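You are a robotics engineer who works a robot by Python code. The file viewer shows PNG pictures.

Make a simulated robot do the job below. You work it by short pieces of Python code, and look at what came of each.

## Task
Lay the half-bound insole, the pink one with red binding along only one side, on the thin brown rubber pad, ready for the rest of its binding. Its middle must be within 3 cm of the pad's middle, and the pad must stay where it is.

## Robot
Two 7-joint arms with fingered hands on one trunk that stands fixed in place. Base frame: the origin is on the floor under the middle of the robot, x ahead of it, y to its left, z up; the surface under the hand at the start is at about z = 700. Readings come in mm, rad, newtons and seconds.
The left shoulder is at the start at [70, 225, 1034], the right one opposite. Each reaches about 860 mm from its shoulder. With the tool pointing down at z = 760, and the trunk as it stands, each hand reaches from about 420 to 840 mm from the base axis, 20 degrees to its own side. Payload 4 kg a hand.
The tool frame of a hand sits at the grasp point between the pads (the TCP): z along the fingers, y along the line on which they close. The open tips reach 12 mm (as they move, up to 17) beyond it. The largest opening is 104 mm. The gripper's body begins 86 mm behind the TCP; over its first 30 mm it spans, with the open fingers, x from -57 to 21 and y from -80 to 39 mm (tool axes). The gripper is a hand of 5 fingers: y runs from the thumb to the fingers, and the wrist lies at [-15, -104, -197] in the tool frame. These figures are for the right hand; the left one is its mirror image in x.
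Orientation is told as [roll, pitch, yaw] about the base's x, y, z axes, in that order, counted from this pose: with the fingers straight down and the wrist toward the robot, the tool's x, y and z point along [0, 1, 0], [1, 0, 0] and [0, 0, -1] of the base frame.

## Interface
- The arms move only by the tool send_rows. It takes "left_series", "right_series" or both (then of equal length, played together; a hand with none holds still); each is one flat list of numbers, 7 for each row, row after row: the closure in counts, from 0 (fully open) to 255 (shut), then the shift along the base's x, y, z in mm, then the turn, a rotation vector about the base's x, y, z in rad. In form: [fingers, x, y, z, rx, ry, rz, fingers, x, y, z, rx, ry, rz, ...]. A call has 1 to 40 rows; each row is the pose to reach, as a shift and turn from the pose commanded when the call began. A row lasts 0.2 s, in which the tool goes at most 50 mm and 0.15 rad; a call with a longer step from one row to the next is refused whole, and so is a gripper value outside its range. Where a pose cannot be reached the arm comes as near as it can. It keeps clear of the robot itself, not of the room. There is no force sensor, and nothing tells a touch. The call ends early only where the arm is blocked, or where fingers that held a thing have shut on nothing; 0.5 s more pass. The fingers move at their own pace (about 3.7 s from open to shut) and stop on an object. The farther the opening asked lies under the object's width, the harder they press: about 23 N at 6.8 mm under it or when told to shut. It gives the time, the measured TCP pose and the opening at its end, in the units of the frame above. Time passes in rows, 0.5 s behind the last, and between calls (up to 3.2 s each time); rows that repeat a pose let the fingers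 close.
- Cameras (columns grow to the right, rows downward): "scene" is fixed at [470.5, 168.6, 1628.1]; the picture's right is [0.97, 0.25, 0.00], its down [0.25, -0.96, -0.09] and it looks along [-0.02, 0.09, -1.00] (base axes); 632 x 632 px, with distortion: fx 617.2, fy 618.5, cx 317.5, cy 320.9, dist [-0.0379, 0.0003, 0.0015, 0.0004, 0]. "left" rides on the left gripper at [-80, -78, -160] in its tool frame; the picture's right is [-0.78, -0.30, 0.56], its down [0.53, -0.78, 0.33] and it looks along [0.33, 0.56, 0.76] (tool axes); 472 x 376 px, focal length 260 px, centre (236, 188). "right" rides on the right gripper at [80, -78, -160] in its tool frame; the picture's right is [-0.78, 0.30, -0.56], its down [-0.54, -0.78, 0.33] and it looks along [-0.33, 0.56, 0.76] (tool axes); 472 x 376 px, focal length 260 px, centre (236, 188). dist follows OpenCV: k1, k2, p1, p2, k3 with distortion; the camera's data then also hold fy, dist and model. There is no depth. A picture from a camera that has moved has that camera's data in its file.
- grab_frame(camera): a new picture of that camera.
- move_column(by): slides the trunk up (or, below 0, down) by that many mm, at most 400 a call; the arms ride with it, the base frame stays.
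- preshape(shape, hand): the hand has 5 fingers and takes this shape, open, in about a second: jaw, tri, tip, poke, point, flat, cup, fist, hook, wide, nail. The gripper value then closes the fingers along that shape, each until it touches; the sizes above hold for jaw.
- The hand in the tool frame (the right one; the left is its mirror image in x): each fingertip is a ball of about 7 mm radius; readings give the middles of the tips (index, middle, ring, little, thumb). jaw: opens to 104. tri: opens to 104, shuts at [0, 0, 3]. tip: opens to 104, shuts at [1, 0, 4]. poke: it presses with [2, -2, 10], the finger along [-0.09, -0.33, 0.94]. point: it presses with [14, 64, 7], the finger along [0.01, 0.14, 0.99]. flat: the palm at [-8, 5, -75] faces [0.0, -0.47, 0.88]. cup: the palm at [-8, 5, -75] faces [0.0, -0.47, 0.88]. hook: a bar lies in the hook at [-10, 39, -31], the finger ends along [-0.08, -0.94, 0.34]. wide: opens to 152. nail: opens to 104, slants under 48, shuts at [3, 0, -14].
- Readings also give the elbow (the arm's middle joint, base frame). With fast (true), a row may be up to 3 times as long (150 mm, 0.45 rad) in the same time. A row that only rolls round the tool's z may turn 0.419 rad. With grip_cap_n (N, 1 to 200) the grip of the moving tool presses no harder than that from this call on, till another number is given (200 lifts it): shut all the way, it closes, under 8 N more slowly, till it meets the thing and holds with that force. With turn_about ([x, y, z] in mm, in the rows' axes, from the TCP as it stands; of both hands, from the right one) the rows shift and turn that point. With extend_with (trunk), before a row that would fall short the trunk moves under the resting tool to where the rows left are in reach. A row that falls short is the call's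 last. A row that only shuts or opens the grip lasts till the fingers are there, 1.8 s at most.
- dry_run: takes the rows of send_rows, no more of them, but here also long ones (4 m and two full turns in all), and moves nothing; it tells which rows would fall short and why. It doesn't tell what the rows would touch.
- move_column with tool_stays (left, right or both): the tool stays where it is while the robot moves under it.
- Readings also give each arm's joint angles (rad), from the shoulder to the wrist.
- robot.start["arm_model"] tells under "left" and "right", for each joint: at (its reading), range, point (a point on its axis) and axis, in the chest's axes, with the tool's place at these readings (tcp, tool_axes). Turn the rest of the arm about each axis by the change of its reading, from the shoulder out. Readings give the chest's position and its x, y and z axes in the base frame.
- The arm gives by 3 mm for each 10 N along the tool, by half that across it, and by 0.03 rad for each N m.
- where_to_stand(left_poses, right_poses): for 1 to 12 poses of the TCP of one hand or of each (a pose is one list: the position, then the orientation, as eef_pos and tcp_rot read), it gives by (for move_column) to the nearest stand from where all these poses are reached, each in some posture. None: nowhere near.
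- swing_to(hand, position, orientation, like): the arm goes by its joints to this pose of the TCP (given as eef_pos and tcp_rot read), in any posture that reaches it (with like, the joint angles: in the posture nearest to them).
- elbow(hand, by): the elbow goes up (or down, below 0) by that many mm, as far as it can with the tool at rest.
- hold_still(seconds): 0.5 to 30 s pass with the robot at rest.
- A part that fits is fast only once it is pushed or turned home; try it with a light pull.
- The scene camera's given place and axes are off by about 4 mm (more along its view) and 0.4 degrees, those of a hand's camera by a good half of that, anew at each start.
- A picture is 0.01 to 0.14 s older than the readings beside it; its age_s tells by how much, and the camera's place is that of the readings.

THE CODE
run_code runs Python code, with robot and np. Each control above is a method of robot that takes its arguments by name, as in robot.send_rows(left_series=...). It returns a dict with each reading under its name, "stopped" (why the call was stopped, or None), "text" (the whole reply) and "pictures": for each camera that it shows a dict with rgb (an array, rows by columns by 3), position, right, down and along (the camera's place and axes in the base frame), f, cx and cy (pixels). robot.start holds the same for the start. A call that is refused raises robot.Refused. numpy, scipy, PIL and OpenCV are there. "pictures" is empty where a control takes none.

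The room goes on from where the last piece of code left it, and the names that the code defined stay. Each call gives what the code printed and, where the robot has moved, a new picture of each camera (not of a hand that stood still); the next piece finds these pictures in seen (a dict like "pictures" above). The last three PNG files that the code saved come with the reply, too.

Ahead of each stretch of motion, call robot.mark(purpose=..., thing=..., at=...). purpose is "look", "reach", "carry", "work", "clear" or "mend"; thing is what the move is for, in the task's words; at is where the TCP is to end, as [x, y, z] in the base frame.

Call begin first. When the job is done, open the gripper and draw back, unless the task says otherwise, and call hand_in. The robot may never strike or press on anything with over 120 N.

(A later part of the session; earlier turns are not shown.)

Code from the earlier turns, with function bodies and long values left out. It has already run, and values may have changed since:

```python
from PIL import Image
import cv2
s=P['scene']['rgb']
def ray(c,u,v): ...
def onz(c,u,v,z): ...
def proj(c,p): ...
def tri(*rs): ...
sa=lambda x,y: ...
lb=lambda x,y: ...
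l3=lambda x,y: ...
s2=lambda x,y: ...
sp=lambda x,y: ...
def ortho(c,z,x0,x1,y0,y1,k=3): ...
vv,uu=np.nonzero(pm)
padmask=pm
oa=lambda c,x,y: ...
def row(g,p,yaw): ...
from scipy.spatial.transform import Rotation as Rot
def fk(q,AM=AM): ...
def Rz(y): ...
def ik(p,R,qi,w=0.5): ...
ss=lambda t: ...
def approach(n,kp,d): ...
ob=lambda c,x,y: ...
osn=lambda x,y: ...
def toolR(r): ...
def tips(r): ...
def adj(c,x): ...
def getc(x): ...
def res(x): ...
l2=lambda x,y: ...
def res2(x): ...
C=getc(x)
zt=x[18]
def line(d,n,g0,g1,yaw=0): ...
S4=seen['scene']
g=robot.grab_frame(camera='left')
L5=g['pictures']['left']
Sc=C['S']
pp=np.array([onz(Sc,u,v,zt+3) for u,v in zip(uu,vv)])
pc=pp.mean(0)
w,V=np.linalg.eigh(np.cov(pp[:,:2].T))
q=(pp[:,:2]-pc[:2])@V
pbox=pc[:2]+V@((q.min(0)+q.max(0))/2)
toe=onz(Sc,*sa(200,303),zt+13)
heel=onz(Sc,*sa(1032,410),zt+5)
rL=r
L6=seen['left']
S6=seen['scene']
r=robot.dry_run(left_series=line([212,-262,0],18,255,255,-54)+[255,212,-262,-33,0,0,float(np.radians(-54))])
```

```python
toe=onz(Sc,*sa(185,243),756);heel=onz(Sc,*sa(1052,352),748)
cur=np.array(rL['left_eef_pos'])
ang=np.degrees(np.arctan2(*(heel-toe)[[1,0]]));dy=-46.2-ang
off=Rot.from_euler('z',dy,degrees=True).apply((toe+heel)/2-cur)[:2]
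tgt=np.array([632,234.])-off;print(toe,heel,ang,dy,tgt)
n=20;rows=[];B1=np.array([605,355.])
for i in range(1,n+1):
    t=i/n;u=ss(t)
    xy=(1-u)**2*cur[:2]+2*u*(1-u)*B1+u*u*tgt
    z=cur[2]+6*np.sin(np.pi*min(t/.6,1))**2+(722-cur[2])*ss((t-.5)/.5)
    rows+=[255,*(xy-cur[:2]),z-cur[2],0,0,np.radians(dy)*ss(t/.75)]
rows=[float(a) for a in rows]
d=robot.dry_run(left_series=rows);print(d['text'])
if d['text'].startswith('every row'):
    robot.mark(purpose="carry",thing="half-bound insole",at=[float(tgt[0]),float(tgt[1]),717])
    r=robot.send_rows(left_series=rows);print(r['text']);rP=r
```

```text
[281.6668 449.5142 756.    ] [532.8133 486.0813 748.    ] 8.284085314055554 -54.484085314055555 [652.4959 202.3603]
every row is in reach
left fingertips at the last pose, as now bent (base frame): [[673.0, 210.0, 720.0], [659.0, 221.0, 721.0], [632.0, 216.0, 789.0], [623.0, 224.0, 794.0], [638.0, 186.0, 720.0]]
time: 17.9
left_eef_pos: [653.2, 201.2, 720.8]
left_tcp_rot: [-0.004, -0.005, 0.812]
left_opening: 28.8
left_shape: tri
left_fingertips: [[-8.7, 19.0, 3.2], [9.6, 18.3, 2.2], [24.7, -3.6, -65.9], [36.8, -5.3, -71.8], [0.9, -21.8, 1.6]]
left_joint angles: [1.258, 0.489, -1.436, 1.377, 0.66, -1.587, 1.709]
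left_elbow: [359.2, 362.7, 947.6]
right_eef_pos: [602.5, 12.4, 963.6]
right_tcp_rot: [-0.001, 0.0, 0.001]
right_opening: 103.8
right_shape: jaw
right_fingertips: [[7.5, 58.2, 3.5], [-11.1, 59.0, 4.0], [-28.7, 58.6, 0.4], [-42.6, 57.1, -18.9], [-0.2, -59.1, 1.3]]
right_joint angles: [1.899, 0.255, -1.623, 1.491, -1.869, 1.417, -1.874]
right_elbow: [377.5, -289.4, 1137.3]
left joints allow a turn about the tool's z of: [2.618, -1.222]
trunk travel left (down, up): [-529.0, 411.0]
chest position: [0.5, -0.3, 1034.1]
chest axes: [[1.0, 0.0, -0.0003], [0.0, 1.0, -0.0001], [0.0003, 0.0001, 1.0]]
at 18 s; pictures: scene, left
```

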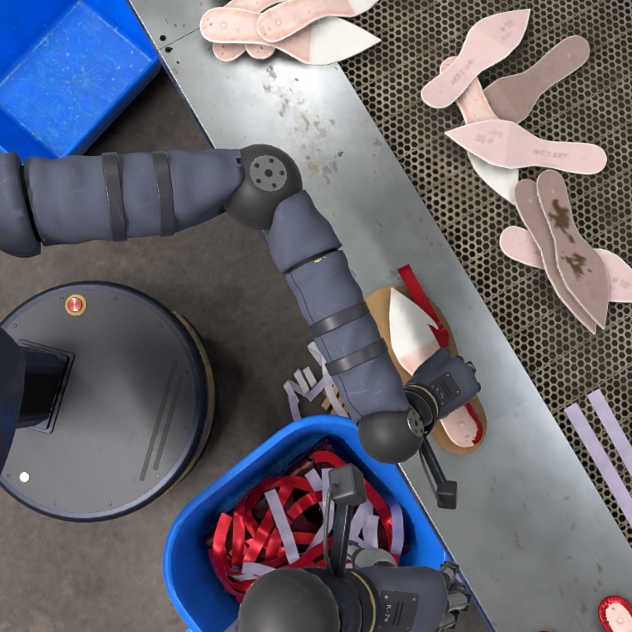

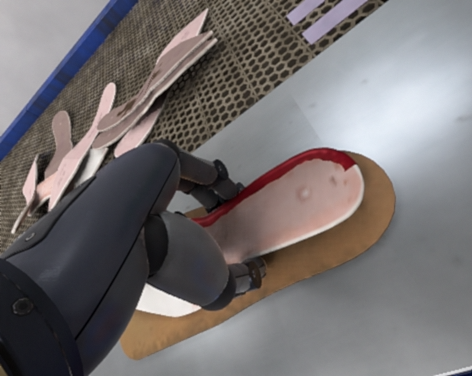

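```python
robot.mark(purpose="carry",thing="half-bound insole",at=[653,201,717])
rows=[255,0,0,-2.5,0,0,0, 200,0,0,-4,0,0,0]
for g in (188,176,164,152,140,127,114,101,88): rows+=[g,0,0,-4,0,0,0]
r=robot.send_rows(left_series=rows);print(r['text'])
```

```text
time: 21.8
left_eef_pos: [653.1, 202.3, 719.0]
left_tcp_rot: [-0.004, -0.005, 0.812]
left_opening: 65.9
left_shape: tri
left_fingertips: [[-7.7, 40.6, 3.3], [8.5, 41.4, 4.2], [24.5, -6.7, -55.8], [35.5, -7.6, -60.4], [0.2, -41.9, 3.2]]
left_joint angles: [1.253, 0.485, -1.438, 1.372, 0.656, -1.58, 1.71]
left_elbow: [356.7, 362.1, 940.7]
right_eef_pos: [602.4, 12.3, 963.7]
right_tcp_rot: [-0.001, 0.0, 0.001]
right_opening: 103.8
right_shape: jaw
right_fingertips: [[7.5, 58.2, 3.5], [-11.1, 59.0, 4.0], [-28.7, 58.6, 0.4], [-42.6, 57.1, -18.9], [-0.2, -59.1, 1.3]]
right_joint angles: [1.899, 0.255, -1.623, 1.491, -1.869, 1.417, -1.874]
right_elbow: [377.5, -289.4, 1137.3]
left joints allow a turn about the tool's z of: [2.618, -1.222]
trunk travel left (down, up): [-529.0, 411.0]
chest position: [0.4, -0.3, 1034.1]
chest axes: [[1.0, 0.0, -0.0002], [0.0, 1.0, -0.0001], [0.0002, 0.0001, 1.0]]
at 22 s; pictures: scene, left
```

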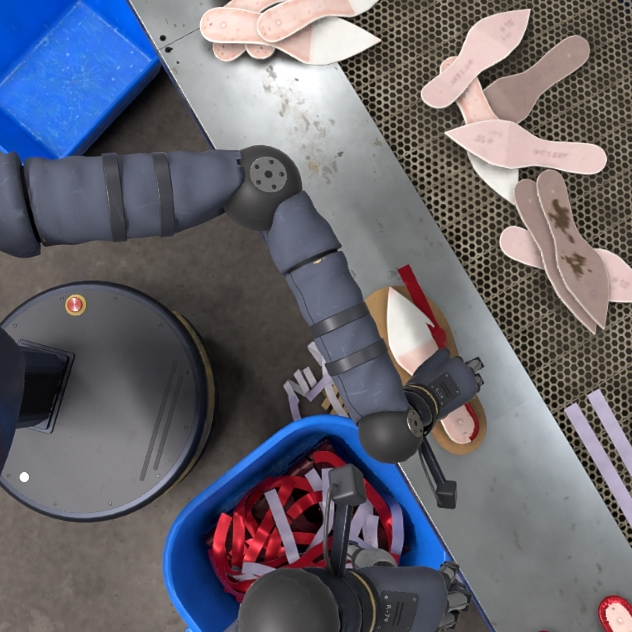

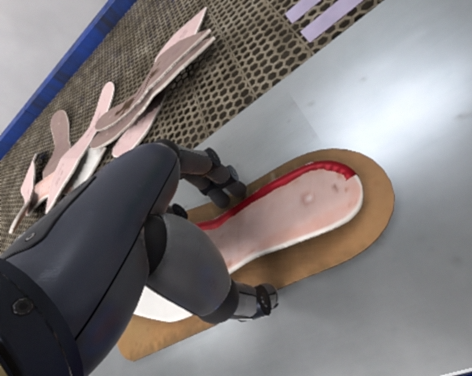

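```python
n=14;rows=[70,0,0,0,0,0,0]
for i in range(1,n+1):
    t=i/n;u=ss((t-.2)/.8)
    rows+=[max(0,70-14*i),-170*u,190*u,130*ss(t/.9),0,0,0]
rows=[float(a) for a in rows]
d=robot.dry_run(left_series=rows);print(d['text'])
if d['text'].startswith('every row'):
    robot.mark(purpose="clear",thing="half-bound insole",at=[483,392,849])
    r=robot.send_rows(left_series=rows);print(r['text'])
```

```text
every row is in reach
left fingertips at the last pose, as now bent (base frame): [[517.0, 416.0, 845.0], [505.0, 428.0, 845.0], [460.0, 404.0, 904.0], [451.0, 411.0, 910.0], [454.0, 361.0, 846.0]]
time: 25.5
left_eef_pos: [484.3, 391.2, 849.6]
left_tcp_rot: [-0.002, 0.001, 0.81]
left_opening: 102.5
left_shape: tri
left_fingertips: [[-9.6, 56.5, 3.5], [9.5, 59.3, 4.3], [24.5, -6.7, -55.8], [35.5, -7.6, -60.4], [-0.5, -60.0, 1.9]]
left_joint angles: [1.319, 1.297, -1.243, 2.124, 0.909, -1.689, 1.552]
left_elbow: [172.7, 538.6, 1015.3]
right_eef_pos: [602.4, 12.4, 963.7]
right_tcp_rot: [-0.001, 0.0, 0.001]
right_opening: 103.8
right_shape: jaw
right_fingertips: [[7.5, 58.2, 3.5], [-11.1, 59.0, 4.0], [-28.7, 58.6, 0.4], [-42.6, 57.1, -18.9], [-0.2, -59.1, 1.3]]
right_joint angles: [1.899, 0.255, -1.623, 1.491, -1.869, 1.417, -1.874]
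right_elbow: [377.5, -291.9, 1136.9]
left joints allow a turn about the tool's z of: [4.189, -1.571]
trunk travel left (down, up): [-529.0, 411.0]
chest position: [0.5, 0.1, 1034.1]
chest axes: [[1.0, 0.0, -0.0002], [0.0, 1.0, -0.0002], [0.0002, 0.0002, 1.0]]
at 26 s; pictures: scene, left
```

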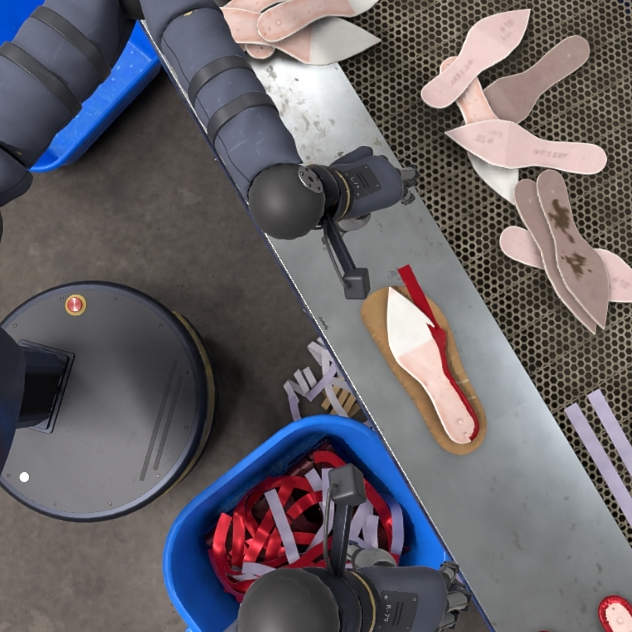

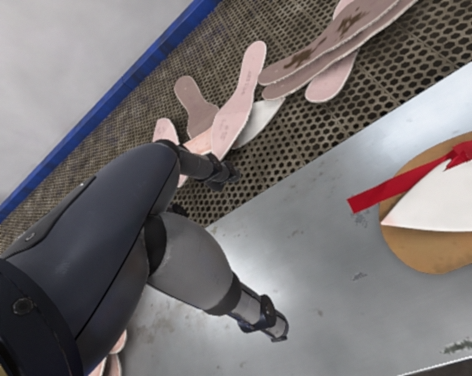

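```python
E=robot.grab_frame(camera='scene')['pictures']['scene']['rgb']
im=cv2.resize(E[250:470,340:510],None,fx=5,fy=5,interpolation=cv2.INTER_CUBIC)
cs,_=cv2.findContours(cv2.resize(padmask[250:470,340:510].astype('u1'),None,fx=5,fy=5,interpolation=cv2.INTER_NEAREST),cv2.RETR_EXTERNAL,cv2.CHAIN_APPROX_NONE)
cv2.drawContours(im,cs,-1,(0,255,0),1);Image.fromarray(im).save('a.png')
m=(E[...,0]>200)&(E[...,2]>150)&cv2.dilate(padmask.astype('u1'),np.ones((3,3))).astype(bool)
v2,u2=np.nonzero(m);ip=np.array([onz(Sc,u,v,zt+12) for u,v in zip(u2,v2)])
q=ip[:,:2]@V;ib=V@((q.min(0)+q.max(0))/2)
print('centroids',ip.mean(0)[:2],pc[:2],np.linalg.norm(ip.mean(0)[:2]-pc[:2]),'box',ib,pbox,np.linalg.norm(ib-pbox))
Image.fromarray(np.clip(np.abs(E.astype(int)-s.astype(int))*3,0,255).astype('u1')).save('b.png')
```

```text
centroids [623.7524 235.8714] [627.4281 235.7192] 3.678867363616335 box [626.5486 235.1503] [633.8168 234.5468] 7.293218776306422
at 26 s; pictures: a.png, b.png
```

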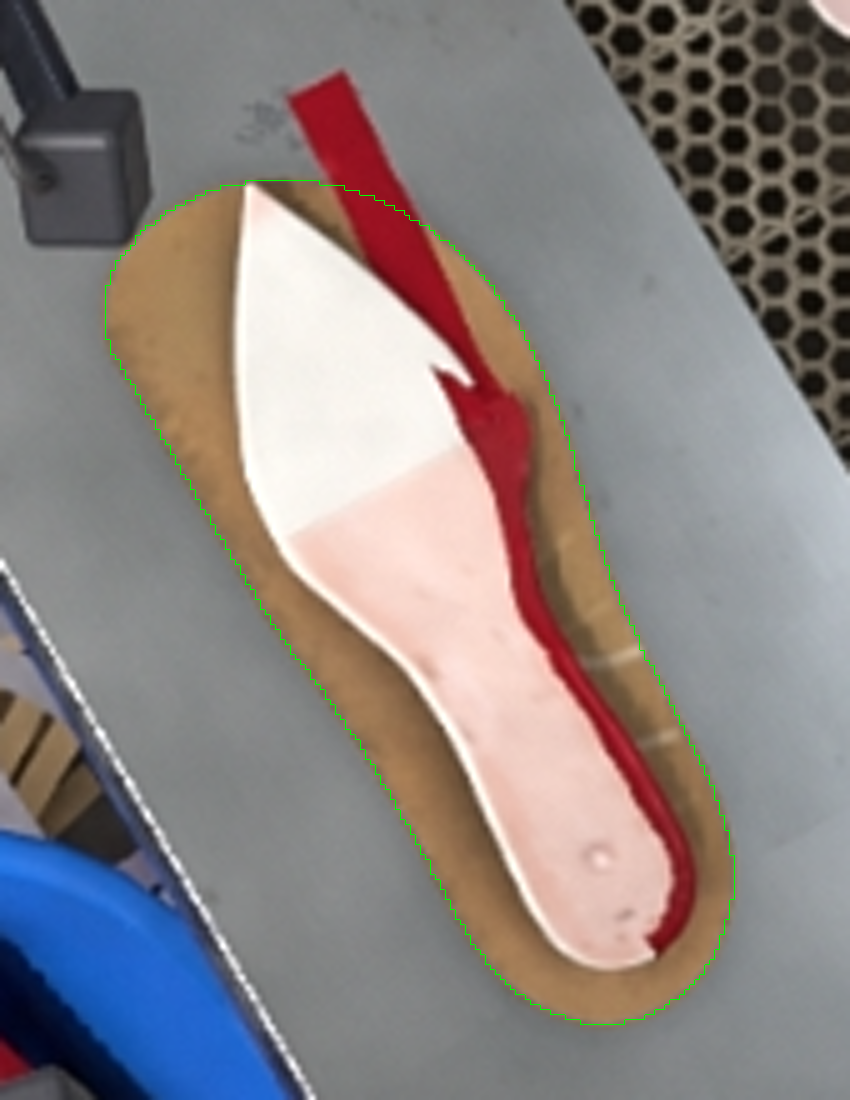

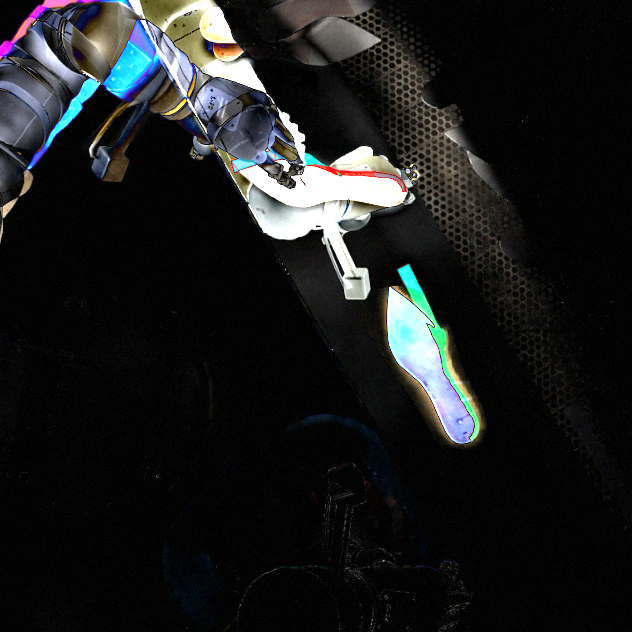

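Request:
hand_in()

```text
Handed in.
```

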